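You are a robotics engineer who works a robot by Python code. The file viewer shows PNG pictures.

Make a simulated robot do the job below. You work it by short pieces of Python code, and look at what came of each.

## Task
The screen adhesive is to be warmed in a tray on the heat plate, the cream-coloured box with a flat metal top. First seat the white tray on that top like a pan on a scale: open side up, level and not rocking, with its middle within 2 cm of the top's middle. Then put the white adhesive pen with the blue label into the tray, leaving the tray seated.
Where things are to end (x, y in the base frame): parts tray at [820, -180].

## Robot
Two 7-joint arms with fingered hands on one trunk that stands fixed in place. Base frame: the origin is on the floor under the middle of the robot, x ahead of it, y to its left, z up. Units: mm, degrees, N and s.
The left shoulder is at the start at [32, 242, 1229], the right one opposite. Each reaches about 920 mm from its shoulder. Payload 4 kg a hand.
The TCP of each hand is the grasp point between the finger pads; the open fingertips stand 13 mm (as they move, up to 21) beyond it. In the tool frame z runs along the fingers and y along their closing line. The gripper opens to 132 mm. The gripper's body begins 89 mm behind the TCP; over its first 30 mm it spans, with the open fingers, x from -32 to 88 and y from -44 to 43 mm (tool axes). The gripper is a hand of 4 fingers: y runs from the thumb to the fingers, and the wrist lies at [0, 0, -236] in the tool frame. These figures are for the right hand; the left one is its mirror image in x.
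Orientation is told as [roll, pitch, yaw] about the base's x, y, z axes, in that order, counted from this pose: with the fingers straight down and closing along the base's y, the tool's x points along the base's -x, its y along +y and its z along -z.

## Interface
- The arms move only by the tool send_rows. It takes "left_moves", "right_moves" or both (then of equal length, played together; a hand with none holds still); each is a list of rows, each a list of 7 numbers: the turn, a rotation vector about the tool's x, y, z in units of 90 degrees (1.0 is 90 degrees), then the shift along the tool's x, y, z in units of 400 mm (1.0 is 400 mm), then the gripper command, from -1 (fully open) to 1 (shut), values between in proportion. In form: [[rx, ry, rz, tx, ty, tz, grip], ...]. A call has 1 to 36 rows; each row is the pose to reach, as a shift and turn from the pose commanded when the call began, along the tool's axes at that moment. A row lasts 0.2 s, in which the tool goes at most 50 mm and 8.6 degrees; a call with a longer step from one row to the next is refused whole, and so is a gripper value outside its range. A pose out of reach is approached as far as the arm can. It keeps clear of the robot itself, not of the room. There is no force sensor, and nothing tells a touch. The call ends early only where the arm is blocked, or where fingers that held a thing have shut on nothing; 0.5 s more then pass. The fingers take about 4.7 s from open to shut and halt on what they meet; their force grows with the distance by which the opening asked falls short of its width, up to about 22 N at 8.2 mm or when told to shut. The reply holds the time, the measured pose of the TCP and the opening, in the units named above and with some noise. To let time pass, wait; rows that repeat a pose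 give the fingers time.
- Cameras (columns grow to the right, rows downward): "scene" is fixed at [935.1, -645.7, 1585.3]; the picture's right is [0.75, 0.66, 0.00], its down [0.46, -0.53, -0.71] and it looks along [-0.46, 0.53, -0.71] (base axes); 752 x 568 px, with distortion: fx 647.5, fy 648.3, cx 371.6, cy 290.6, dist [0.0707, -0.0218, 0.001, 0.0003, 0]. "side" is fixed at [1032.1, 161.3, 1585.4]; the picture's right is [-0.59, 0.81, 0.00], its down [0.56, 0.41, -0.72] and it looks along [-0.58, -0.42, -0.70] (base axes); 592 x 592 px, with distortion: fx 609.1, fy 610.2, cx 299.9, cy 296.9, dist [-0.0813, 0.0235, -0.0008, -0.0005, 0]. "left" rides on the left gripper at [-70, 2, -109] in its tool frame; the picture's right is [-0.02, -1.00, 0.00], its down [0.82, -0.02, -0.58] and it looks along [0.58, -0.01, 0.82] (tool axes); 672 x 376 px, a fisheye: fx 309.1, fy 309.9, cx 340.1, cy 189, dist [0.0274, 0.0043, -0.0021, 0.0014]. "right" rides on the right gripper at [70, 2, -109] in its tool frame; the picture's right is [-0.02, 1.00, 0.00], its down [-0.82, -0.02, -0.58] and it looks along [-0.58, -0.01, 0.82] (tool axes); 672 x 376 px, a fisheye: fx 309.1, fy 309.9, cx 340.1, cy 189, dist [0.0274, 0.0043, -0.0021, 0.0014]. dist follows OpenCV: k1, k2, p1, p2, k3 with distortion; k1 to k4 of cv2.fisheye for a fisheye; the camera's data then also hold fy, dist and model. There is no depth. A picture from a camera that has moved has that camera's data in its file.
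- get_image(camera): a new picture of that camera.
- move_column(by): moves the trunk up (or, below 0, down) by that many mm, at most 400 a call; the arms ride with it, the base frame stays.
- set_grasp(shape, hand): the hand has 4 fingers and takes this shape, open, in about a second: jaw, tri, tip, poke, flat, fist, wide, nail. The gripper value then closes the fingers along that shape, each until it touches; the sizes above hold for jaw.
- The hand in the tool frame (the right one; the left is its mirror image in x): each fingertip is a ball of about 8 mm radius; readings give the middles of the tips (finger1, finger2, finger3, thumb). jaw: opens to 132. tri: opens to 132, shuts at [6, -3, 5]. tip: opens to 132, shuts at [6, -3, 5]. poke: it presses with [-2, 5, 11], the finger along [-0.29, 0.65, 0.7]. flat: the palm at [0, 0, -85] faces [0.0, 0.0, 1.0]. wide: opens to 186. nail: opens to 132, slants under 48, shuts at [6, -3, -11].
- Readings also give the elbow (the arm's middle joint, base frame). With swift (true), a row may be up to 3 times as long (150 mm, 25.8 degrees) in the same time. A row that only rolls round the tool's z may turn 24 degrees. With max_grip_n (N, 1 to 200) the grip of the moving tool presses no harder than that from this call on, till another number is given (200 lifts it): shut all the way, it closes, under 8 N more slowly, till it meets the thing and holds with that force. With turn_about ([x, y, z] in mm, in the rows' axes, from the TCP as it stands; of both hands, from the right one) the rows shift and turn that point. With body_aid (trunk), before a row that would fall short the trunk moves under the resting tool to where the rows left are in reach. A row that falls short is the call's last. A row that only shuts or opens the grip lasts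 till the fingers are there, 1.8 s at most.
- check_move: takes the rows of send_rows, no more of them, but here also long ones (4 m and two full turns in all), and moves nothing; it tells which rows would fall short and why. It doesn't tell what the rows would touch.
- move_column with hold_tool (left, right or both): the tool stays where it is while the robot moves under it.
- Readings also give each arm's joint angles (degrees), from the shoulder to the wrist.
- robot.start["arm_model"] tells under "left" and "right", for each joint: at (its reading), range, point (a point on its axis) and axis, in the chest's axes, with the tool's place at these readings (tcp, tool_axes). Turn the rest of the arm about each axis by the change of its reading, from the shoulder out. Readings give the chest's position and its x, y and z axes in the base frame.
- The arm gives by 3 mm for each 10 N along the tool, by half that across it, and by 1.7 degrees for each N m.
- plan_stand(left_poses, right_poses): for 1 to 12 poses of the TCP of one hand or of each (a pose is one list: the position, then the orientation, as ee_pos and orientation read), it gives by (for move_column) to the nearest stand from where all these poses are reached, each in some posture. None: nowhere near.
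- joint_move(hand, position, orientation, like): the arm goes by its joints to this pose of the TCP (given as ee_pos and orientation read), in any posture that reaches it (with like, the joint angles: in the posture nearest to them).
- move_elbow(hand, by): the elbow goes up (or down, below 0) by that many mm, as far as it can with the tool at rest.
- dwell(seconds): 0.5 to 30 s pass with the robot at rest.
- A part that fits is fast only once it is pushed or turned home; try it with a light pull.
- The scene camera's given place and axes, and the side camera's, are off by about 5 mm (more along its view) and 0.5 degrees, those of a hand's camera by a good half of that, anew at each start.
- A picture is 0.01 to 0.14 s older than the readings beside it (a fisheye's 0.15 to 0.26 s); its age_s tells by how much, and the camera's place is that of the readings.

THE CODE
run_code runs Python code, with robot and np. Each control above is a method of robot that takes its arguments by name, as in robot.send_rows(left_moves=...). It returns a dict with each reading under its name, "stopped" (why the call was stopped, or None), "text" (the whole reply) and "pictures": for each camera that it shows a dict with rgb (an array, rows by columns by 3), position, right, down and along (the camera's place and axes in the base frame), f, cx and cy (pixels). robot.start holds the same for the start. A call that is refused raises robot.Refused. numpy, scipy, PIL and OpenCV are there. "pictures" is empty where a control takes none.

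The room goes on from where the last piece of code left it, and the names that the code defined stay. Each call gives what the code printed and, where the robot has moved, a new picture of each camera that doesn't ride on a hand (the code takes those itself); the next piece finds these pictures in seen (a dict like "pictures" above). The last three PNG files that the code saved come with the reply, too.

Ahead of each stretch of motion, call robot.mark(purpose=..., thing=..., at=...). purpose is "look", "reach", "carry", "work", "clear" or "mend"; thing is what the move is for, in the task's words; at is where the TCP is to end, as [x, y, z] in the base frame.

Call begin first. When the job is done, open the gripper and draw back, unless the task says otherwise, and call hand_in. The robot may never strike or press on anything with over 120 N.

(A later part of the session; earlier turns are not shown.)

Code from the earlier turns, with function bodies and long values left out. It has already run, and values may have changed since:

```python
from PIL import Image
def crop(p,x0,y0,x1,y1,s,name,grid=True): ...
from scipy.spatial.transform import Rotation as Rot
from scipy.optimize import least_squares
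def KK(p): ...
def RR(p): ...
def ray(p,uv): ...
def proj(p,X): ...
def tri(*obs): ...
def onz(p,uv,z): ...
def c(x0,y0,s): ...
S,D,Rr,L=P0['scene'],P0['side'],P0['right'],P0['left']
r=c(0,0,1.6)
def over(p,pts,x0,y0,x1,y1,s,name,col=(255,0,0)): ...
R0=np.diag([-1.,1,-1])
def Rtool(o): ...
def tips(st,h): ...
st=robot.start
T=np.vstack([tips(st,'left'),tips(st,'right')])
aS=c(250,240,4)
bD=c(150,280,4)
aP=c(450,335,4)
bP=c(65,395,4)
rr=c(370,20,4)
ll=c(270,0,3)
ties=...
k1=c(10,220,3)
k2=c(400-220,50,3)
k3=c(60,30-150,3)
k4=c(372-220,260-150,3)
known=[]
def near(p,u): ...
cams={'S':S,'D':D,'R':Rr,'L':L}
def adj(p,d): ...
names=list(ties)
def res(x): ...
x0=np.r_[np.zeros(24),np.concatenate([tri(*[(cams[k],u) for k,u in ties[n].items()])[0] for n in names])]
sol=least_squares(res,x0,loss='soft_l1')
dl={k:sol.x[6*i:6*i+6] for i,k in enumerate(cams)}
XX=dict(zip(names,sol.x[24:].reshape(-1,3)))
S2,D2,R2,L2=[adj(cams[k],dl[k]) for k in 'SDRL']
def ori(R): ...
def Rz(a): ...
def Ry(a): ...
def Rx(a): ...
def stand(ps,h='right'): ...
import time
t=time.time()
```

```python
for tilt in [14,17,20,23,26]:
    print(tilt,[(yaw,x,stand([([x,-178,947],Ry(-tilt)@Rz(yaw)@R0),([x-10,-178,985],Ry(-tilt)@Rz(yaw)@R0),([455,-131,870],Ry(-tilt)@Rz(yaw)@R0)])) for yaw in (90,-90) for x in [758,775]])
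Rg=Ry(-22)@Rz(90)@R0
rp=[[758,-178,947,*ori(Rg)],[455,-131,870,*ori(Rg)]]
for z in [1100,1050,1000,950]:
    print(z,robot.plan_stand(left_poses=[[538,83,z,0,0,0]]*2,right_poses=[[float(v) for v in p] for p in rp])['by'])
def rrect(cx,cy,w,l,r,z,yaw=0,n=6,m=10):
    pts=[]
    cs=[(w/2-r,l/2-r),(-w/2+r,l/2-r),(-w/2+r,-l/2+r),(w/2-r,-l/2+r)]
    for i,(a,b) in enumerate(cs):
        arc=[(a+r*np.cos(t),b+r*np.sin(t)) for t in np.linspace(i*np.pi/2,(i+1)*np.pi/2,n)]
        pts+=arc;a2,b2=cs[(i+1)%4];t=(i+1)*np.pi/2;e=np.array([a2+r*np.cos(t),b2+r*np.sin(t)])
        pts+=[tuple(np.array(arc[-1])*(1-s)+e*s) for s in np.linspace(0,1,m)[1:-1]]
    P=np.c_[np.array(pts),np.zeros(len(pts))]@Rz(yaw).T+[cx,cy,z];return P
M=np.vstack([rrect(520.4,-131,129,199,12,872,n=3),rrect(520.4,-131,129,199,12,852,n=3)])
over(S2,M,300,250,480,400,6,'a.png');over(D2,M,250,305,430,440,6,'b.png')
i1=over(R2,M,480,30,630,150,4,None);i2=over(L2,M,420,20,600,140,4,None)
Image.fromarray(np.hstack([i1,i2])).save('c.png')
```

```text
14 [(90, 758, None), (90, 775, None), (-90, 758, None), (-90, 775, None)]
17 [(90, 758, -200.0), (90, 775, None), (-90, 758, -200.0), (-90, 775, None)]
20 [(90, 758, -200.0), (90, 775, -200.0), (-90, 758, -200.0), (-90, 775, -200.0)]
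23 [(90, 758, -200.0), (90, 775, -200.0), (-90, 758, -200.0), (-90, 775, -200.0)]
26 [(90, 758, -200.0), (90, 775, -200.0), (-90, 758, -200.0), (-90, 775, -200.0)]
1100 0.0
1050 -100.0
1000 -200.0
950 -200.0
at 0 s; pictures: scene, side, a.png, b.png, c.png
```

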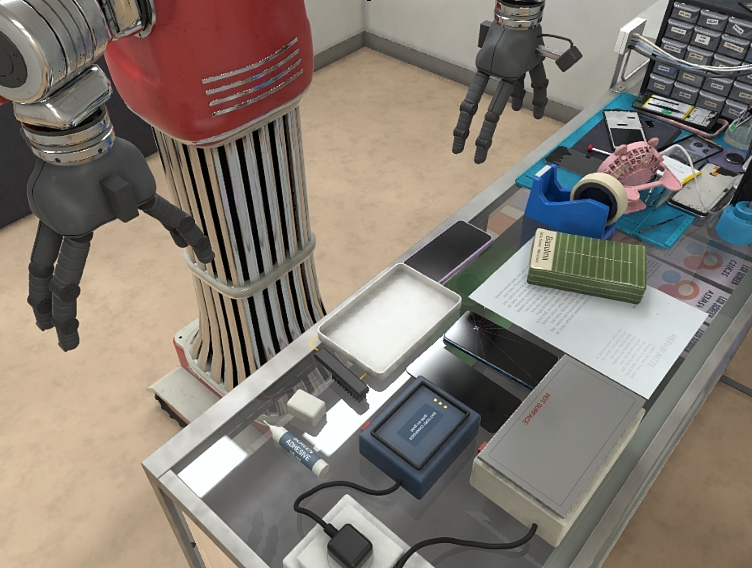

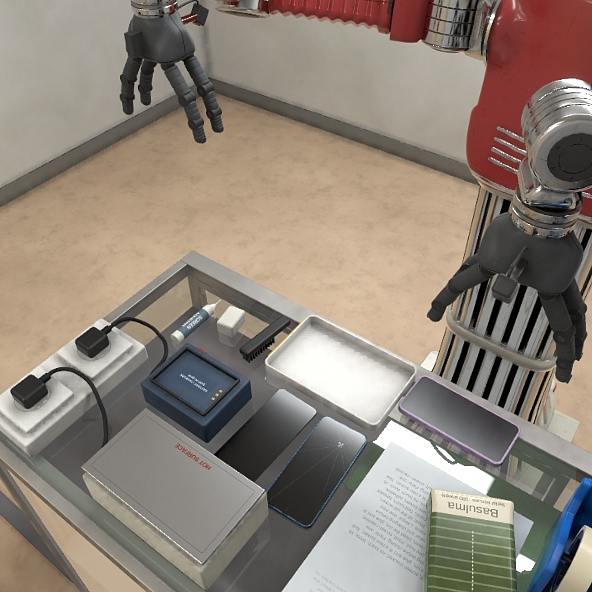

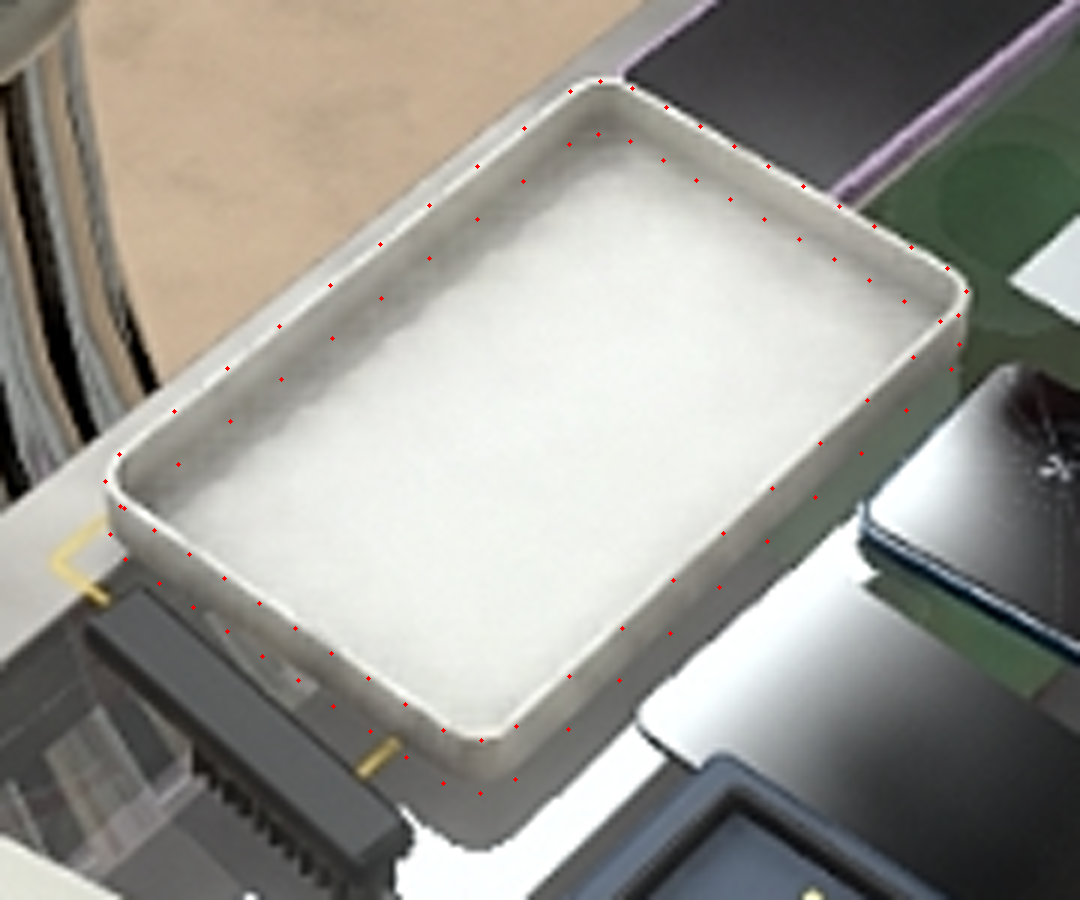

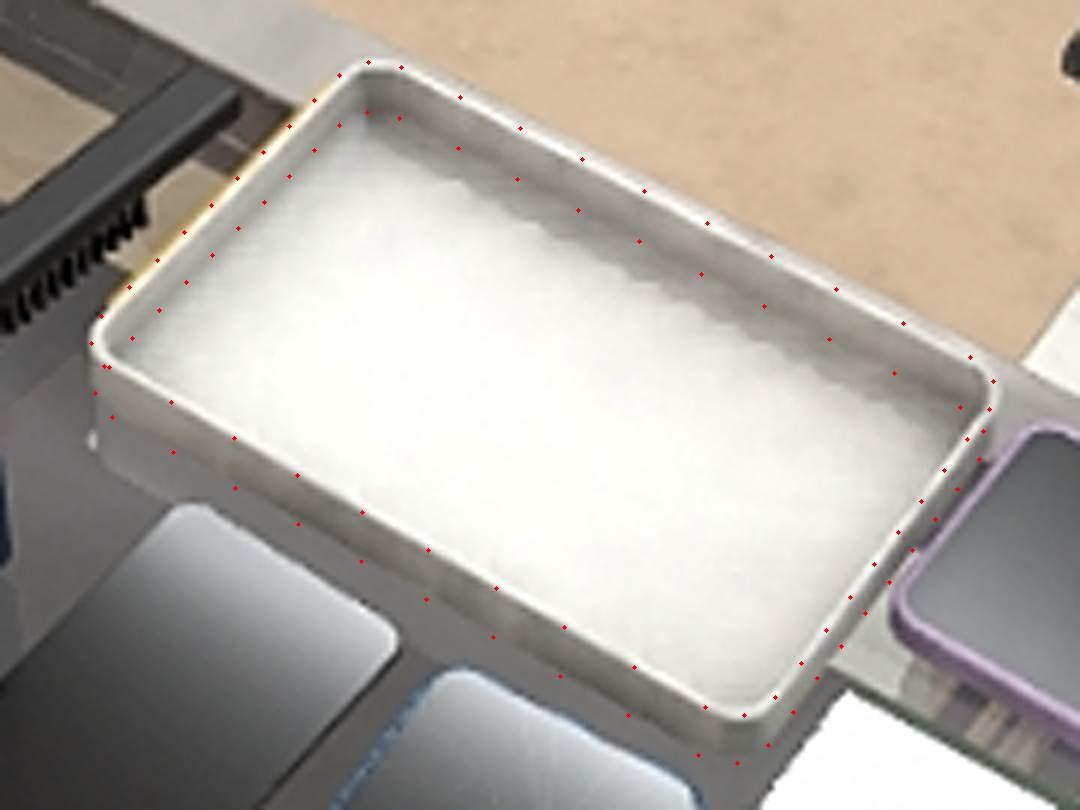

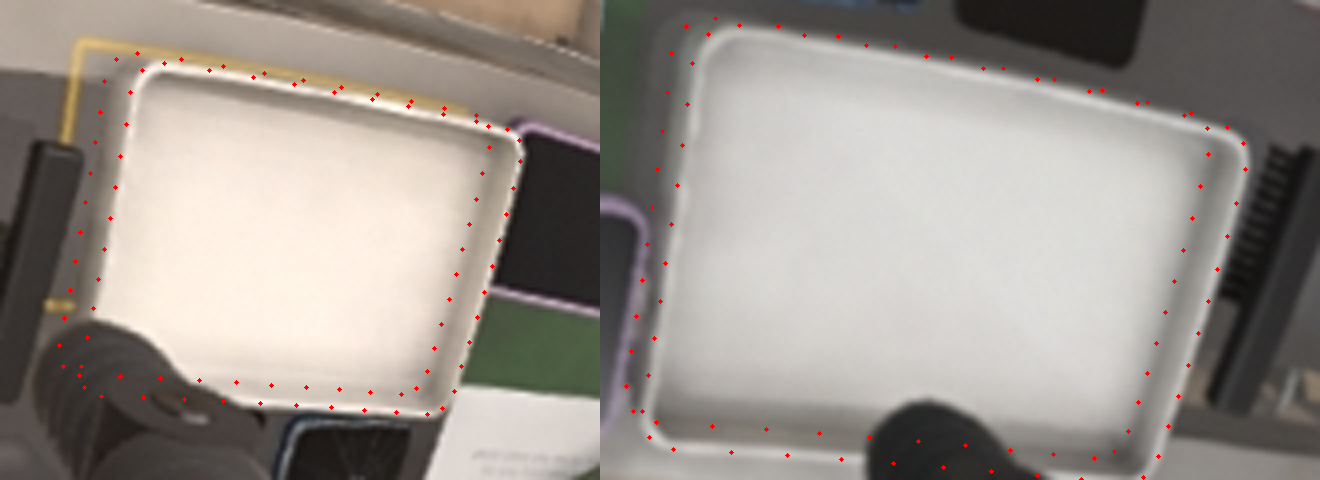

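```python
AM=robot.start['arm_model']
def fk(h,q,st):
    m=AM[h];R=np.eye(3);t=np.zeros(3);pts=[]
    for i in range(7):
        p=np.array(m['point'][i]);a=np.array(m['axis'][i]);a=a/np.linalg.norm(a)
        pts.append(R@p+t)
        Ri=Rot.from_rotvec(a*np.radians(q[i]-m['at'][i])).as_matrix()
        t=t+R@(p-Ri@p);R=R@Ri
    C=np.array(st['chest axes']).T;cp=np.array(st['chest position'])
    return C@(R@np.array(m['tcp'])+t)+cp,C@R@np.array(m['tool_axes']).T,np.array(pts)@C.T+cp
def ik(h,p,R,st,q0):
    lo,hi=np.array(AM[h]['range']).T;q0=np.clip(q0,lo+.01,hi-.01)
    def f(q):
        a,b,_=fk(h,q,st);return np.r_[a-p,Rot.from_matrix(b@R.T).as_rotvec()*300,(q-q0)*.01]
    s=least_squares(f,q0,bounds=(lo,hi));return s.x.round(0),round(float(np.linalg.norm(s.fun[:6])),1)
def row(p0,Ra,p,R,g): return [*map(float,Rot.from_matrix(Ra.T@R).as_rotvec()/(np.pi/2)),*map(float,Ra.T@(np.array(p,float)-p0)/400),float(g)]
p0=np.array(st['right_ee_pos']);Ra=Rtool(st['right_orientation']);q0=np.array(st['right_joint angles'])
for yaw in (90,-90):
  for tilt,x in [(0,650),(0,700),(0,758),(10,758),(20,758),(30,758),(40,758)]:
    R=Ry(-tilt)@Rz(yaw)@R0;p=np.array([x,-178,947])
    print(yaw,tilt,x,ik('right',p,R,st,q0),robot.check_move(right_moves=[row(p0,Ra,p,R,-1)])['text'])
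print(robot.plan_stand(left_poses=[[538,83,1100,0,0,0]]*2,right_poses=[[float(v) for v in p] for p in rp])['text'])
```

```text
90 0 650 (array([ 85.,  22., -83.,  58., -98.,  90.,  36.]), 0.0) every row is in reach
right fingertips at the last pose, as now bent (base frame): [[575.0, -194.0, 943.0], [575.0, -158.0, 943.0], [723.0, -158.0, 943.0], [723.0, -194.0, 943.0]]
90 0 700 (array([ 87.,   8., -83.,  29., -98.,  88.,  20.]), 0.0) every row is in reach
right fingertips at the last pose, as now bent (base frame): [[625.0, -194.0, 943.0], [625.0, -158.0, 943.0], [773.0, -158.0, 943.0], [773.0, -194.0, 943.0]]
90 0 758 (array([ 89.,  -0., -94.,  10., -87.,  82.,  11.]), 38.5) right hand would fall short: row 1 (row 1: the arm is stretched; short by 69.0 mm and 13.0 degrees; no clear posture reaches the last pose from here; it does with the tool turned by [0.0, -30.0, 0.0] degrees about the base axes; with body_aid the robot looks for a place from which the rows are in reach)
right fingertips at the last pose, as now bent (base frame): [[683.0, -194.0, 943.0], [683.0, -158.0, 943.0], [831.0, -158.0, 943.0], [831.0, -194.0, 943.0]]
90 10 758 (array([ 88.,  -0., -88.,  10., -94.,  76.,  11.]), 6.7) right hand would fall short: row 1 (row 1: the arm is stretched; short by 9.0 mm and 2.0 degrees; the last pose is in reach with the trunk moved by -50.0 mm; with body_aid the robot looks for a place from which the rows are in reach)
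right fingertips at the last pose, as now bent (base frame): [[685.0, -194.0, 930.0], [685.0, -158.0, 930.0], [831.0, -158.0, 956.0], [831.0, -194.0, 956.0]]
90 20 758 (array([  86.,   16.,  -86.,   45., -106.,   70.,   31.]), 0.0) every row is in reach
right fingertips at the last pose, as now bent (base frame): [[689.0, -194.0, 918.0], [689.0, -158.0, 918.0], [828.0, -158.0, 969.0], [828.0, -194.0, 969.0]]
90 30 758 (array([  85.,   23.,  -90.,   61., -115.,   62.,   44.]), 0.0) every row is in reach
right fingertips at the last pose, as now bent (base frame): [[696.0, -194.0, 907.0], [696.0, -158.0, 907.0], [824.0, -158.0, 981.0], [824.0, -194.0, 981.0]]
90 40 758 (array([  85.,   28.,  -94.,   72., -127.,   55.,   58.]), 0.0) every row is in reach
right fingertips at the last pose, as now bent (base frame): [[704.0, -194.0, 897.0], [704.0, -158.0, 897.0], [817.0, -158.0, 992.0], [817.0, -194.0, 992.0]]
-90 0 650 (array([  89.,   -2., -147.,    2.,  -29.,   90.,  172.]), 78.6) right hand would fall short: row 1 (row 1: joint 3, 7 at its end (1 is at the shoulder); short by 145.0 mm and 33.0 degrees; another posture of the arm reaches the last pose; with body_aid the robot looks for a place from which the rows are in reach)
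right fingertips at the last pose, as now bent (base frame): [[723.0, -158.0, 943.0], [723.0, -194.0, 943.0], [575.0, -194.0, 943.0], [575.0, -158.0, 943.0]]
-90 0 700 (array([  88.,   -2.,  -12.,    2., -164.,   88.,  172.]), 62.2) right hand would fall short: row 1 (row 1: joint 3, 7 at its end (1 is at the shoulder); short by 131.0 mm and 28.0 degrees; another posture of the arm reaches the last pose; with body_aid the robot looks for a place from which the rows are in reach)
right fingertips at the last pose, as now bent (base frame): [[773.0, -158.0, 943.0], [773.0, -194.0, 943.0], [625.0, -194.0, 943.0], [625.0, -158.0, 943.0]]
-90 0 758 (array([  88.,   -2.,  -12.,    2., -164.,   82.,  172.]), 71.9) right hand would fall short: row 1 (row 1: the arm is stretched; short by 69.0 mm and 13.0 degrees; no clear posture reaches the last pose from here; it does with the tool turned by [0.0, -30.0, 0.0] degrees about the base axes; with body_aid the robot looks for a place from which the rows are in reach)
right fingertips at the last pose, as now bent (base frame): [[831.0, -158.0, 943.0], [831.0, -194.0, 943.0], [683.0, -194.0, 943.0], [683.0, -158.0, 943.0]]
-90 10 758 (array([  89.,   -1., -147.,    2.,  -28.,   74.,  172.]), 59.0) right hand would fall short: row 1 (row 1: joint 5, 7 at its end (1 is at the shoulder); short by 74.0 mm and 15.0 degrees; the last pose is in reach with the trunk moved by -50.0 mm; with body_aid the robot looks for a place from which the rows are in reach)
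right fingertips at the last pose, as now bent (base frame): [[831.0, -158.0, 956.0], [831.0, -194.0, 956.0], [685.0, -194.0, 930.0], [685.0, -158.0, 930.0]]
-90 20 758 (array([  88.,   -1., -147.,    2.,  -27.,   66.,  172.]), 60.4) right hand would fall short: row 1 (row 1: joint 5, 7 at its end (1 is at the shoulder); short by 80.0 mm and 16.0 degrees; another posture of the arm reaches the last pose; with body_aid the robot looks for a place from which the rows are in reach)
right fingertips at the last pose, as now bent (base frame): [[828.0, -158.0, 969.0], [828.0, -194.0, 969.0], [689.0, -194.0, 918.0], [689.0, -158.0, 918.0]]
-90 30 758 (array([  85.,   -2.,  -10.,    2., -164.,   60.,  172.]), 74.4) right hand would fall short: row 1 (row 1: joint 5, 7 at its end (1 is at the shoulder); short by 83.0 mm and 18.0 degrees; another posture of the arm reaches the last pose; with body_aid the robot looks for a place from which the rows are in reach)
right fingertips at the last pose, as now bent (base frame): [[824.0, -158.0, 981.0], [824.0, -194.0, 981.0], [696.0, -194.0, 907.0], [696.0, -158.0, 907.0]]
-90 40 758 (array([  49.,    3.,   -3.,   68., -164.,   74.,  172.]), 76.7) right hand would fall short: row 1 (row 1: joint 5, 7 at its end (1 is at the shoulder); short by 83.0 mm and 18.0 degrees; another posture of the arm reaches the last pose; with body_aid the robot looks for a place from which the rows are in reach)
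right fingertips at the last pose, as now bent (base frame): [[817.0, -158.0, 992.0], [817.0, -194.0, 992.0], [704.0, -194.0, 897.0], [704.0, -158.0, 897.0]]
by: 0.0
at 0 s; pictures: scene, side
```

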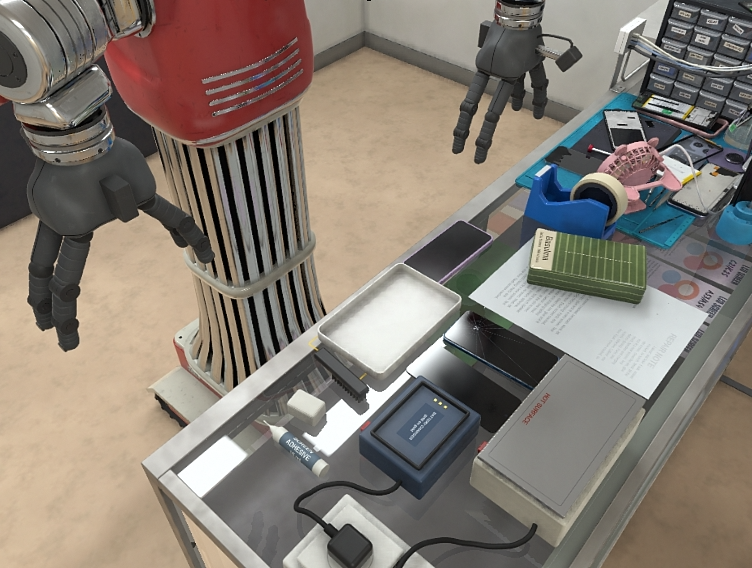

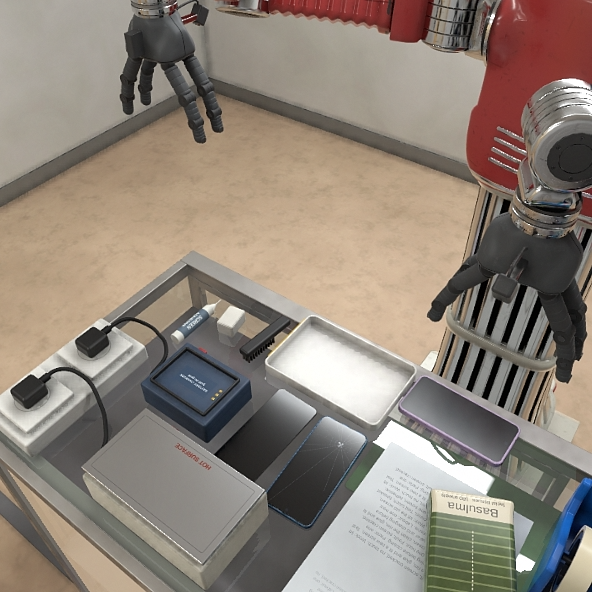

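```python
def chk(*poses):
    return robot.check_move(right_moves=[row(p0,Ra,p,R,-1) for p,R in poses])['text'].split('\n')[0]
for tilt,x in [(2,758),(4,758),(6,758),(8,758),(12,758),(14,758),(0,740),(0,720)]:
    R=Ry(-tilt)@Rz(90)@R0;p=np.array([x,-178,947])
    print(tilt,x,ik('right',p,R,st,q0),chk((p,R))[30:190])
for tilt in [0,8,15]:
    R=Ry(-tilt)@Rz(90)@R0;p=np.array([457,-131,868]);print('pick',tilt,ik('right',p,R,st,q0),chk((p,R)))
for yaw,tilt,x in [(0,25,822),(0,30,822),(25,30,815),(-25,30,815),(45,35,810),(30,35,822)]:
    R=Rz(yaw)@Ry(-tilt)@R0;p=np.array([x,-178,947]);print('pen',yaw,tilt,x,ik('right',p,R,st,q0),chk((p,R))[:190])
for tilt,x in [(20,790),(25,800),(30,820)]:
    R=Ry(-tilt)@Rz(90)@R0;p=np.array([x,-178,950]);print('pen y',tilt,x,ik('right',p,R,st,q0),chk((p,R))[:190])
```

```text
2 758 (array([ 89.,  -0., -95.,  10., -87.,  80.,  11.]), 32.1) ow 1 (row 1: the arm is stretched; short by 57.0 mm and 11.0 degrees; no clear posture reaches the last pose from here; it does with the tool turned by [0.0, -3
4 758 (array([ 89.,  -0., -93.,  10., -88.,  79.,  11.]), 25.7) ow 1 (row 1: the arm is stretched; short by 42.0 mm and 8.0 degrees; no clear posture reaches the last pose from here; it does with the tool turned by [0.0, -30
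6 758 (array([ 89.,  -0., -92.,  10., -90.,  78.,  11.]), 19.4) ow 1 (row 1: the arm is stretched; short by 33.0 mm and 6.0 degrees; the last pose is in reach with the trunk moved by -200.0 mm; with body_aid the robot looks 
8 758 (array([ 89.,  -0., -90.,  10., -93.,  77.,  11.]), 13.0) ow 1 (row 1: the arm is stretched; short by 21.0 mm and 4.0 degrees; the last pose is in reach with the trunk moved by -100.0 mm; with body_aid the robot looks 
12 758 (array([  88.,   -0.,  -84.,   11., -100.,   75.,   12.]), 0.4) 
14 758 (array([  87.,    8.,  -84.,   27., -102.,   74.,   20.]), 0.0) 
0 740 (array([ 89.,  -0., -93.,  10., -88.,  83.,  11.]), 24.4) ow 1 (row 1: the arm is stretched; short by 42.0 mm and 8.0 degrees; no clear posture reaches the last pose from here; it does with the tool turned by [0.0, -30
0 720 (array([ 89.,  -0., -90.,  10., -91.,  85.,  11.]), 8.8) ow 1 (row 1: joint 4 at its end (1 is at the shoulder); short by 12.0 mm and 2.0 degrees; the last pose is in reach with the trunk moved by -50.0 mm; with body_
pick 0 (array([  75.,   36.,  -88.,  106., -106.,   86.,   70.]), 0.0) every row is in reach
pick 8 (array([  76.,   38.,  -91.,  113., -115.,   83.,   76.]), 0.0) every row is in reach
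pick 15 (array([  76.,   39.,  -94.,  118., -123.,   81.,   82.]), 0.0) every row is in reach
pen 0 25 822 (array([ 87.,  -0., -91.,  10., -95.,  58., 103.]), 12.5) right hand would fall short: row 1 (row 1: the arm is stretched; short by 19.0 mm and 1.0 degrees; the last pose is in reach with the trunk moved by -100.0 mm; with body_aid the robot looks 
pen 0 30 822 (array([  85.,    4.,  -84.,   19., -107.,   56.,  109.]), 0.0) every row is in reach
pen 25 30 815 (array([ 84.,   6., -76.,  17., -96.,  57.,  72.]), 0.0) every row is in reach
pen -25 30 815 (array([  87.,   -5.,  -95.,   10., -108.,   60.,  137.]), 7.0) right hand would fall short: row 1 (row 1: the arm is stretched; short by 8.0 mm and 1.0 degrees; the last pose is in reach with the trunk moved by -50.0 mm; with body_aid the robot looks fo
pen 45 35 810 (array([ 84.,   7., -73.,  10., -81.,  59.,  39.]), 5.8) right hand would fall short: row 1 (row 1: the arm is stretched; short by 7.0 mm and 1.0 degrees; the last pose is in reach with the trunk moved by -50.0 mm; with body_aid the robot looks fo
pen 30 35 822 (array([ 82.,  10., -73.,  21., -94.,  53.,  65.]), 0.0) every row is in reach
pen y 20 790 (array([  87.,   -0.,  -85.,   11., -100.,   66.,   12.]), 1.0) every row is in reach
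pen y 25 800 (array([  86.,    7.,  -86.,   27., -105.,   62.,   22.]), 0.0) every row is in reach
pen y 30 820 (array([  86.,    6.,  -86.,   23., -106.,   56.,   21.]), 0.0) every row is in reach
at 0 s; pictures: scene, side
```

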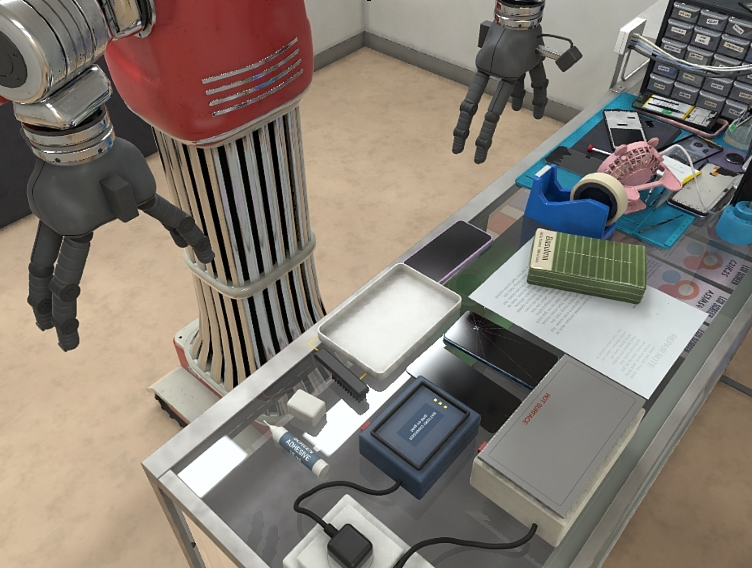

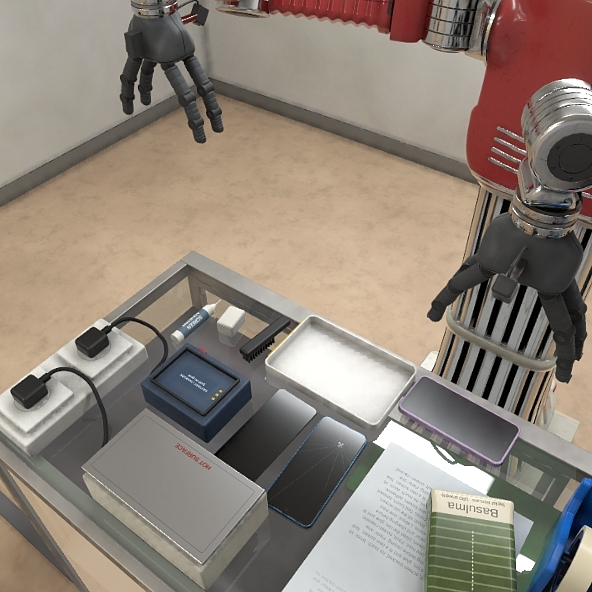

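```python
from scipy.interpolate import PchipInterpolator
from scipy.spatial.transform import Slerp
def gv(op): return float(np.clip(1-2*op/132,-1,1))
def show(o):
    print({k:o[k] for k in ['stopped','clock','right_ee_pos','right_orientation','right_opening','right_fingertips','right_joint angles','right_elbow','left_ee_pos','chest position'] if k in o})
def path(p0,Ra,op0,wps,ease=True):
    # wps: (rows, pos, R, opening)
    ts=np.r_[0,np.cumsum([w[0] for w in wps])]
    P=np.array([p0]+[w[1] for w in wps],float)
    rv=np.array([np.zeros(3)]+[Rot.from_matrix(Ra.T@w[2]).as_rotvec() for w in wps])
    Y=np.c_[P,rv]
    f=PchipInterpolator(np.r_[-1,ts,ts[-1]+1],np.vstack([Y[0],Y,Y[-1]])) if ease else PchipInterpolator(ts,Y)
    ops=[op0]+[w[3] for w in wps];out=[]
    for t in range(1,ts[-1]+1):
        y=f(t);out.append((y[:3],Ra@Rot.from_rotvec(y[3:]).as_matrix(),np.interp(t,ts,ops)))
    return out
def rows_of(pl): return [row(cmd[0],cmd[1],p,R,gv(op)) for p,R,op in pl]
def go(pl,**kw):
    global cmd,st
    st=robot.send_rows(right_moves=rows_of(pl),**kw);cmd=pl[-1];show(st);return st
robot.mark(purpose='reach',thing='white tray',at=[457,-131,870])
st=robot.move_column(by=-110);show(st);print(st['chest axes'],st['left_orientation'])
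cmd=(np.array(st['right_ee_pos']),Rtool(st['right_orientation']),132)
Rg=Ry(-5)@Rz(90)@R0
pl=path(*cmd,[(14,[452,-160,960],Ry(-4)@Rz(80)@R0,48),(6,[454,-131,905],Rg,22)])
print(robot.check_move(right_moves=rows_of(pl))['text'])
```

```text
{'stopped': None, 'clock': 1.9, 'right_ee_pos': [477.3, -471.2, 1051.9], 'right_orientation': [-0.1, 0.1, -0.2], 'right_opening': 132.0, 'right_fingertips': [[17.2, 74.0, 4.7], [-17.8, 73.1, 5.2], [-17.4, -73.3, 4.5], [18.7, -74.2, 5.6]], 'right_joint angles': [106.1, 69.9, -73.3, 92.7, -85.1, 115.4, 114.5], 'right_elbow': [196.3, -564.4, 1148.3], 'left_ee_pos': [536.9, 82.7, 990.5], 'chest position': [31.2, -0.4, 1116.0]}
[[0.9932, -0.0002, -0.1161], [0.0002, 1.0, 0.0], [0.1161, 0.0, 0.9932]] [0.0, -0.1, 0.0]
every row is in reach
right fingertips at the last pose, as now bent (base frame): [[379.0, -148.0, 894.0], [379.0, -112.0, 894.0], [526.0, -112.0, 907.0], [526.0, -148.0, 907.0]]
at 2 s; pictures: scene, side
```

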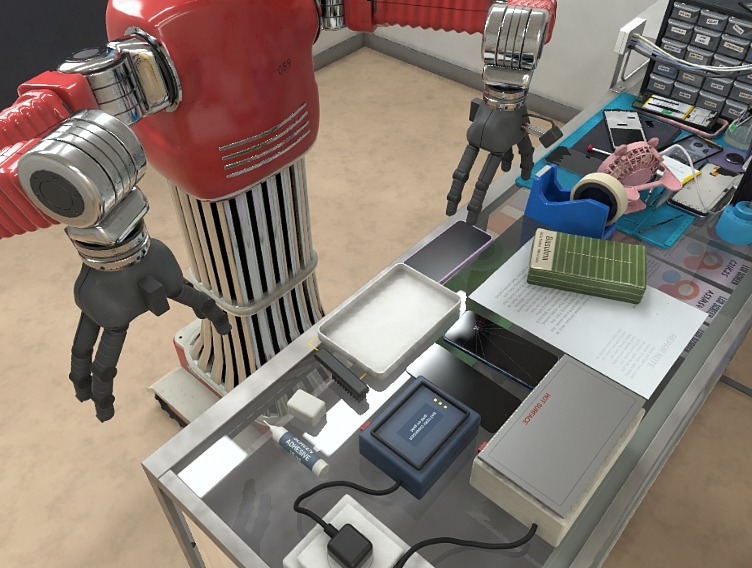

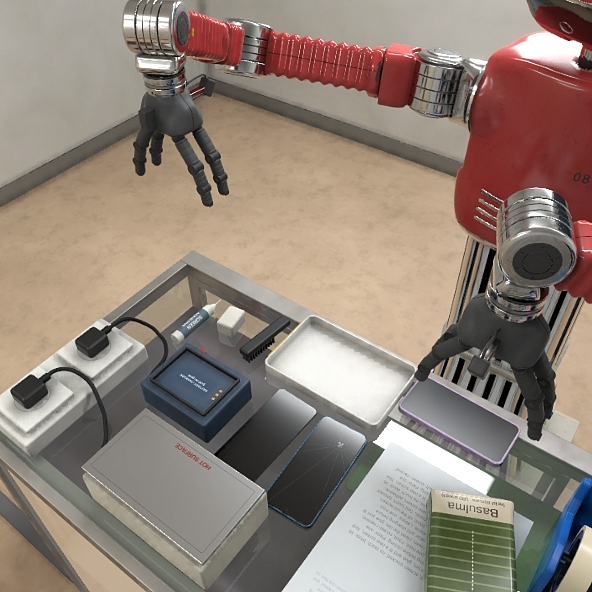

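```python
def img(cn): return robot.get_image(camera=cn)['pictures'][cn]
R_1=img('right');L_1=img('left');S_1=seen['scene'];D_1=seen['side'];st1=st
def steps(pl):
    q=[cmd]+pl
    return round(max(np.linalg.norm(a[0]-b[0]) for a,b in zip(q,q[1:])),1),round(max(np.degrees(Rot.from_matrix(a[1].T@b[1]).magnitude()) for a,b in zip(q,q[1:])),1)
print(steps(pl))
go(pl);st2=st
R_2=img('right');L_2=img('left');S_2=img('scene');D_2=img('side')
crop(R_1,300,0,672,300,3,'a.png');crop(R_2,0,0,672,376,2,'b.png');crop(L_2,300,0,672,300,3,'c.png')
```

```text
(np.float64(32.7), np.float64(8.0))
{'stopped': None, 'clock': 7.0, 'right_ee_pos': [450.8, -131.3, 906.8], 'right_orientation': [-5.0, -0.3, 90.3], 'right_opening': 21.7, 'right_fingertips': [[18.6, 19.1, 5.4], [-18.3, 19.0, 5.6], [-18.5, -19.0, 5.1], [18.0, -19.5, 4.7]], 'right_joint angles': [94.1, 39.8, -82.6, 119.4, -93.7, 94.8, 78.7], 'right_elbow': [339.6, -444.4, 1107.5], 'left_ee_pos': [537.2, 83.6, 990.2], 'chest position': [30.4, -0.6, 1117.1]}
at 7 s; pictures: scene, side, a.png, b.png, c.png
```

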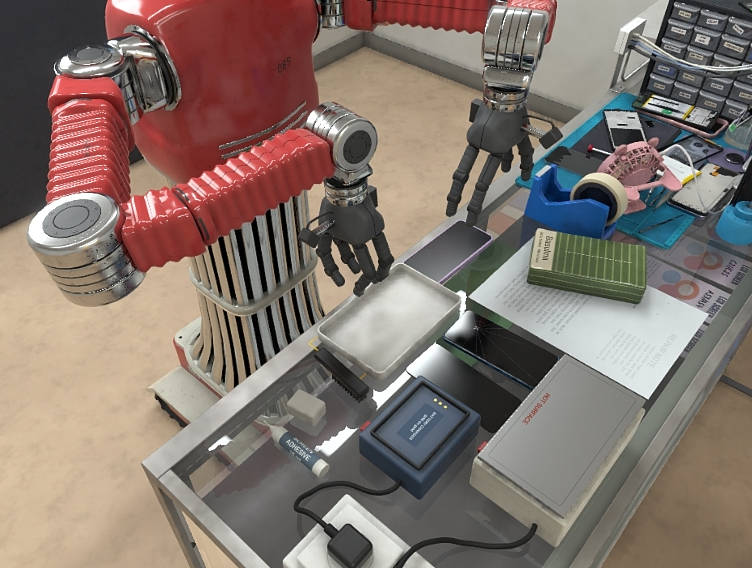

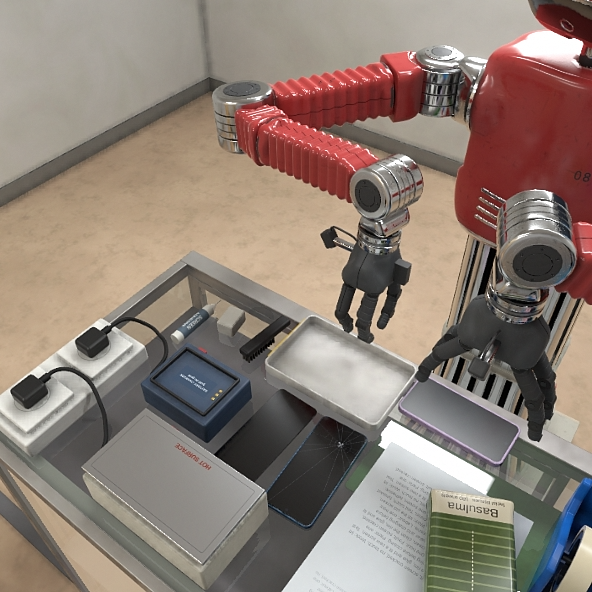

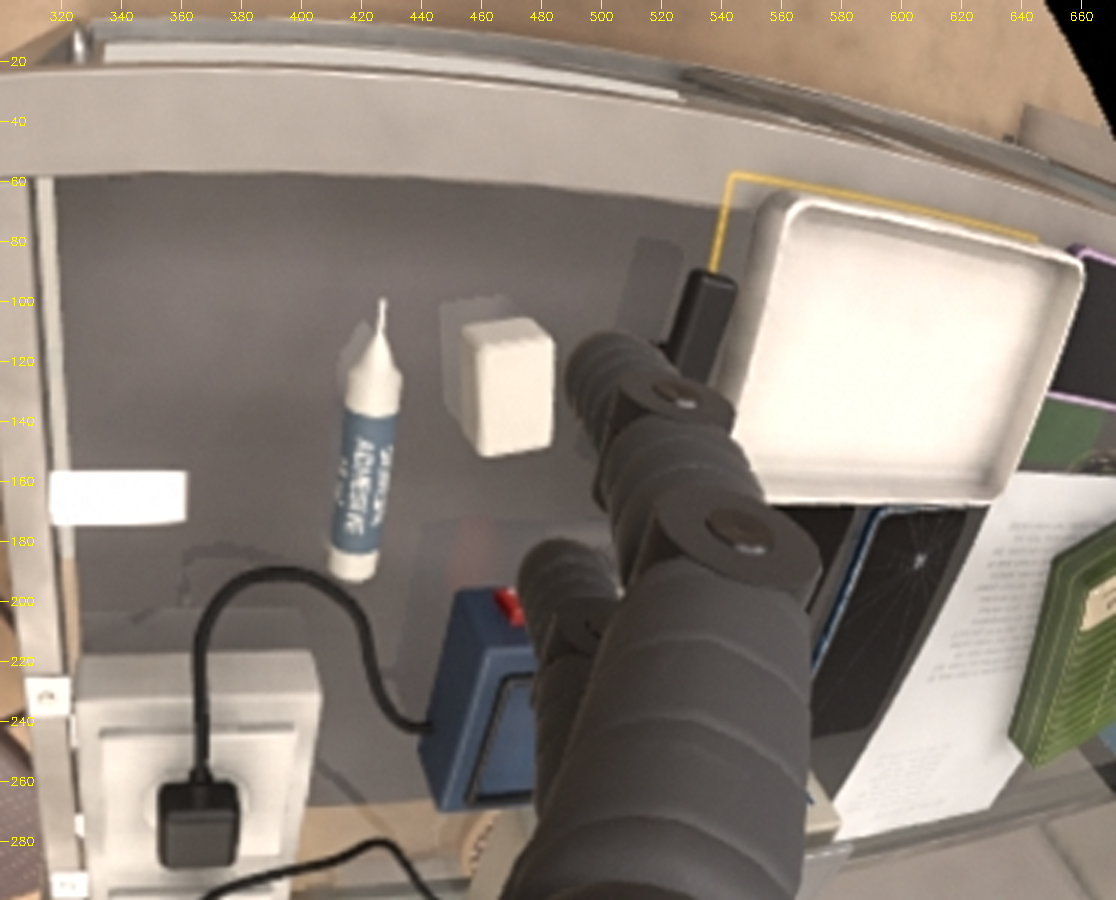

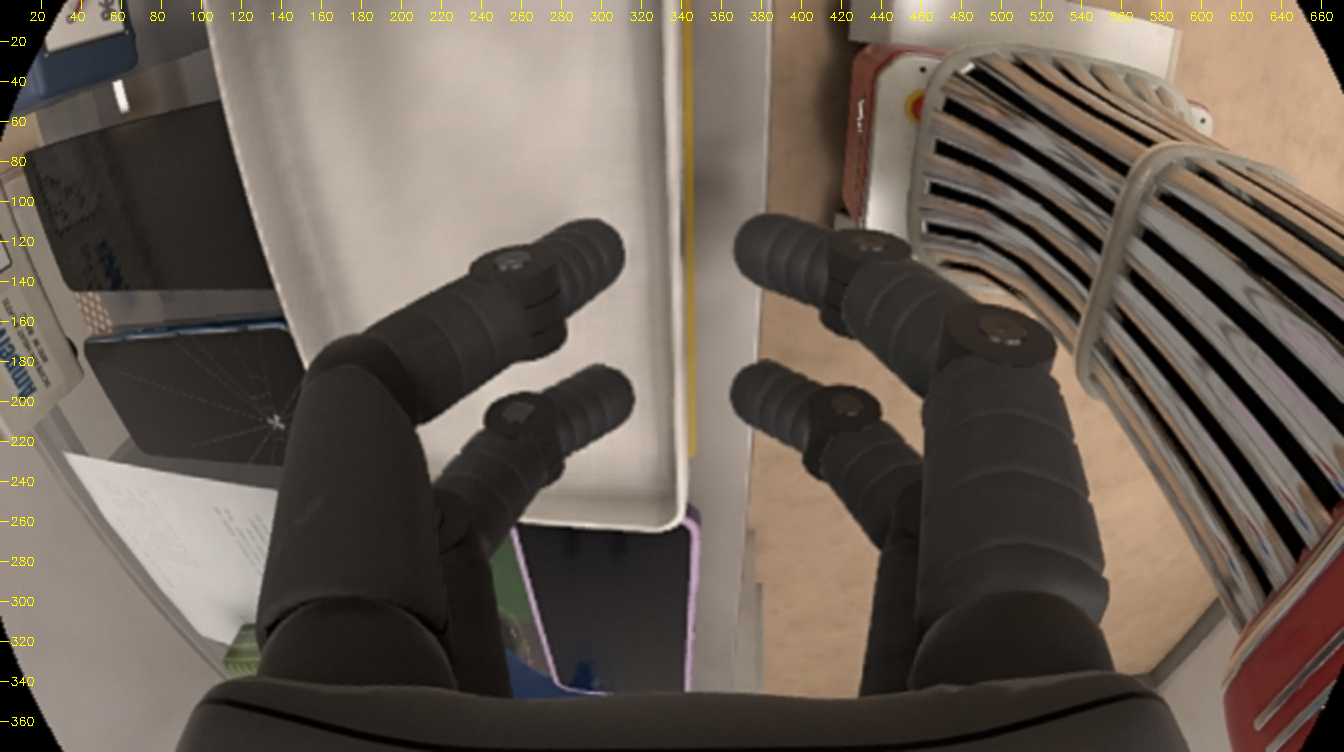

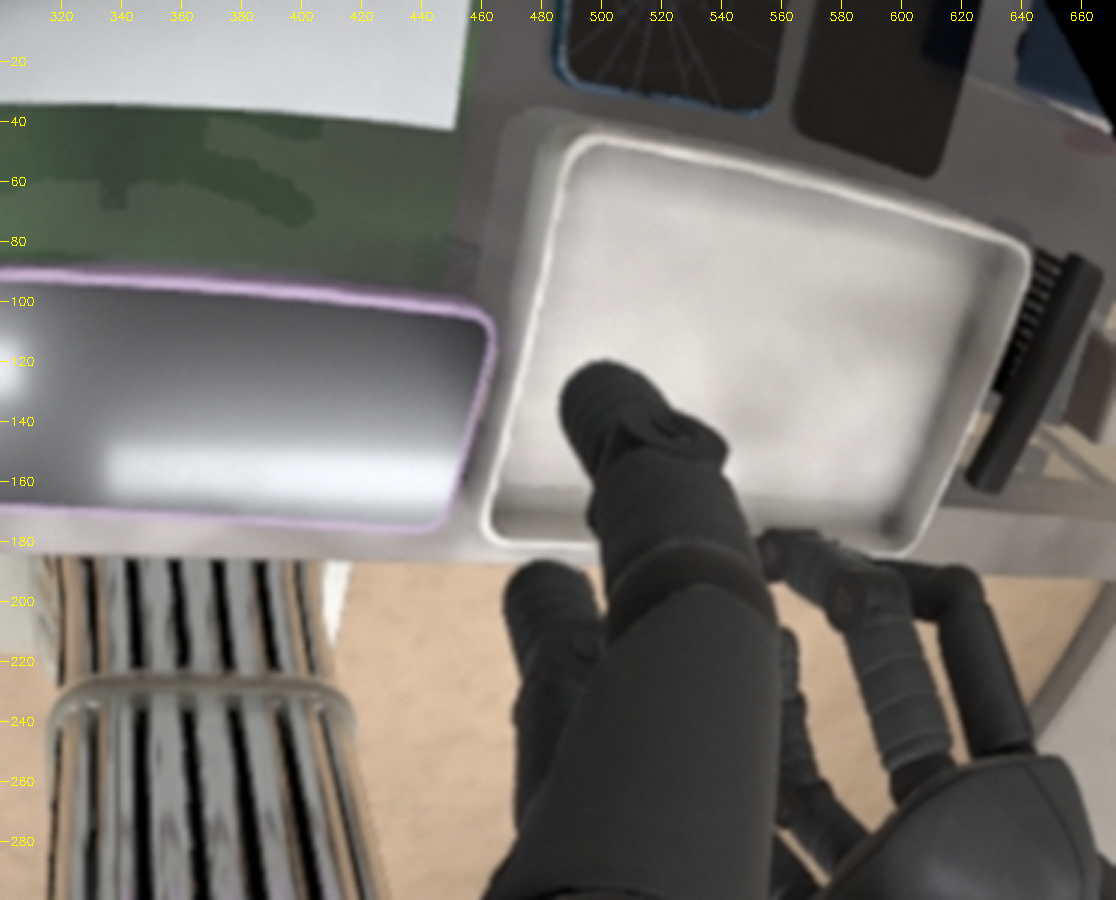

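```python
T2=tips(st2,'right')
print(T2.round(1))
i1=over(adj(S_2,dl['S']),T2,320,245,410,315,7,None);i2=over(adj(D_2,dl['D']),T2,325,290,415,360,7,None)
Image.fromarray(np.hstack([i1,i2])).save('a.png')
over(R_2,T2,240,90,440,280,5,'b.png')
crop(R_2,0,120,200,260,5,'c.png')
```

```text
[[ 432.3 -150.   899.7]
 [ 432.3 -113.1  899.7]
 [ 470.1 -112.7  903.5]
 [ 470.7 -149.2  903.7]]
at 7 s; pictures: a.png, b.png, c.png
```

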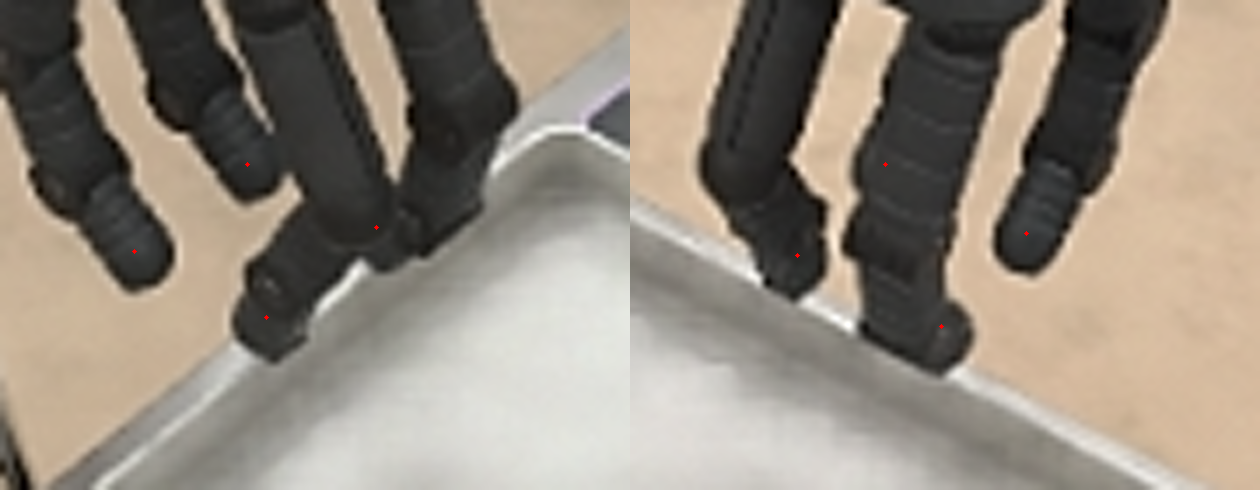

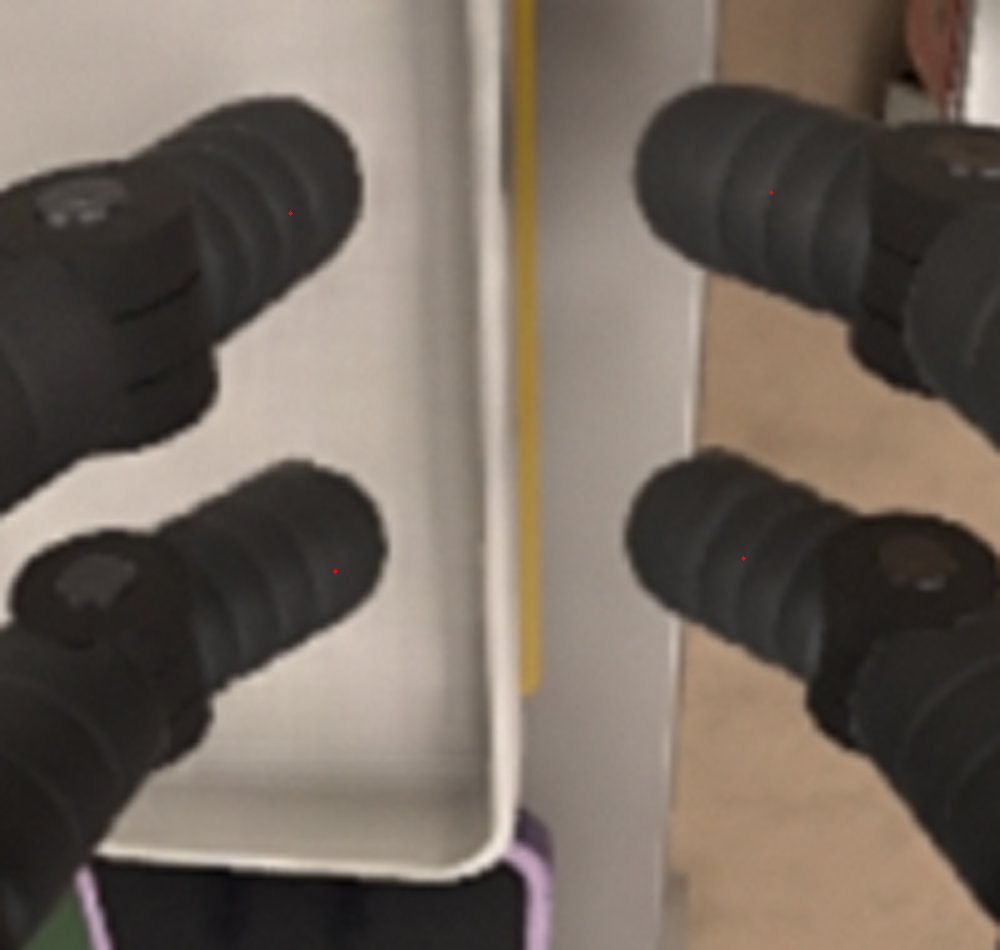

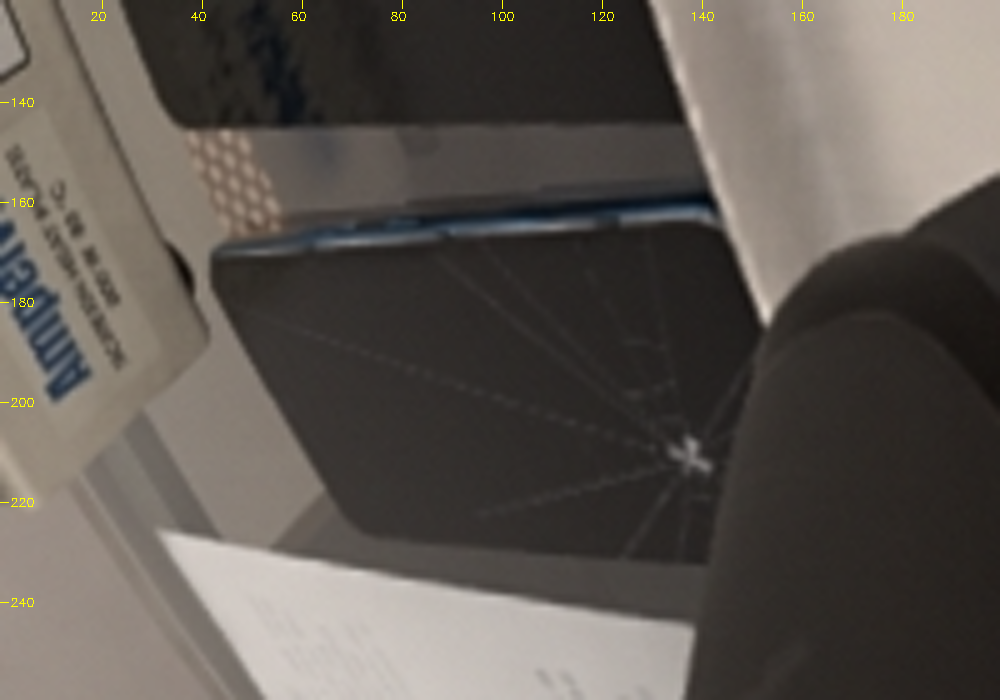

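```python
views={'S':(S,'S'),'D':(D,'D'),'R':(Rr,'R'),'L':(L,'L'),'R1':(R_1,'R'),'R2':(R_2,'R'),'L2':(L_2,'L')}
r1=c(300,0,3);r2=c(0,0,2);r2b=c(240,90,5);r2c=c(0,120,5);l2=c(300,0,3)
ties['pentip']['R1']=r1(383,299);ties['crack']['R1']=r1(920,561);ties['crack']['R2']=r2c(689,456)
ties['yel']['R1']=r1(733,175);ties['paper']['L2']=l2(454,130)
ties['t1']['R1']=r1(796,205);ties['t2']['R1']=r1(1080,265);ties['t3']['R1']=r1(999,498)
ties['t2']['R2']=r2b(487,858);ties['t2']['L2']=l2(490,535);ties['t3']['L2']=l2(577,146);ties['t4']['L2']=l2(1025,250);ties['t1']['L2']=l2(912,548)
ties['yel2']={'R':rr(909,150),'R1':r1(1038,237),'R2':r2b(533,695)}
ties['paper2']={'S':aP(795,257),'R1':r1(833,838)} if False else None
ties.pop('paper2')
k5=c(320,245,7);k6=c(325-90,290,7)
known+=[('S',T2[0],k5(139,254)),('S',T2[1],k5(248,168)),('S',T2[3],k5(267,322)),('D',T2[3],k6(794,262)),('D',T2[2],k6(937,335)),('D',T2[1],k6(1026,240))]
known+=[('R2',(T2[0]+T2[3])/2,r2b(501,179)),('R2',(T2[1]+T2[2])/2,r2b(507,535))]
def BA():
    global dl,XX
    names=list(ties);ks='SDRL'
    def res(x):
        d={k:x[6*i:6*i+6] for i,k in enumerate(ks)};cs={v:adj(p,d[k]) for v,(p,k) in views.items()};o=[]
        for k in ks: o+=list(d[k]/((1 if k in 'SD' else .55)*np.array([4,4,7,.4,.4,.4])))
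        X=x[24:].reshape(-1,3)
        for n,Y in zip(names,X):
            for k,u in ties[n].items(): o+=list((proj(cs[k],Y)[0]-u)/((1.0 if n[0]=='t' else .5)*(1 if k in 'SD' else 1.5)))
        for k,Y,u in known: o+=list((proj(cs[k],Y)[0]-u)/1.5)
        o+=list((X[:8,2]-X[:8,2].mean())/.5)
        return np.array(o)
    x0=np.r_[np.zeros(24),np.concatenate([tri(*[(views[k][0],u) for k,u in ties[n].items()])[0] for n in names])]
    sol=least_squares(res,x0,loss='soft_l1');print(sol.cost,len(sol.fun))
    dl={k:sol.x[6*i:6*i+6] for i,k in enumerate(ks)};XX=dict(zip(names,sol.x[24:].reshape(-1,3)))
    for k in dl: print(k,dl[k].round(2))
    for n in names: print(n,XX[n].round(1))
    print(np.mean([XX['p%d'%i] for i in range(4)],0),np.mean([XX['t%d'%i] for i in range(1,5)],0))
BA()
Rc=adj(R_2,dl['R'])
for u in [(336,2),r2b(485,100),r2b(500,500),r2b(503,780)]: print(onz(Rc,u,871))
M=np.vstack([rrect(520.4,-131,129,199,12,872,n=3),rrect(520.4,-131,129,199,12,852,n=3)])
over(adj(R_1,dl['R']),M,500,40,672,190,6,'a.png');over(adj(L_2,dl['L']),M,440,20,672,200,5,'b.png')
```

```text
65.04744713768103 214
S [ 1.36  2.26 -7.72 -0.09  0.31 -0.16]
D [ 2.09  2.37 -1.3  -0.26 -0.27 -0.24]
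R [ 1.92  2.34 -1.94 -0.11 -0.2  -0.15]
L [ 3.22  3.28 -3.82 -0.   -0.04 -0.24]
p0 [ 769.  -275.9  927.4]
p1 [770.2 -75.8 927.9]
p2 [879.6 -75.8 928.2]
p3 [ 878.8 -275.2  927.7]
i0 [ 777.6 -266.3  928. ]
i1 [778.8 -84.2 928.1]
i2 [870.5 -85.3 927.9]
i3 [ 869.9 -267.2  927.9]
pentip [ 508.8 -379.8  862.3]
crack [627.5 -59.2 860.1]
d1 [ 676.2 -229.2  901.3]
d3 [ 692.3 -229.5  900.8]
paper [576.7  -7.9 854.2]
yel [ 454.5 -242.2  854.1]
tcorner [ 433.6 -517.6  851.2]
t1 [ 459.7 -225.8  873.6]
t2 [458.9 -35.4 872.7]
t3 [580.6 -35.6 872.9]
t4 [ 579.7 -226.   872.4]
yel2 [453.2 -50.8 855.4]
[ 824.38969776 -175.70135024  927.80767759] [ 519.74596013 -130.70308204  872.90255424]
[ 454.8 -197.2  871. ]
[ 455.9 -144.8  871. ]
[455.5 -95.7 871. ]
[456.1 -49.2 871. ]
at 7 s; pictures: a.png, b.png
```

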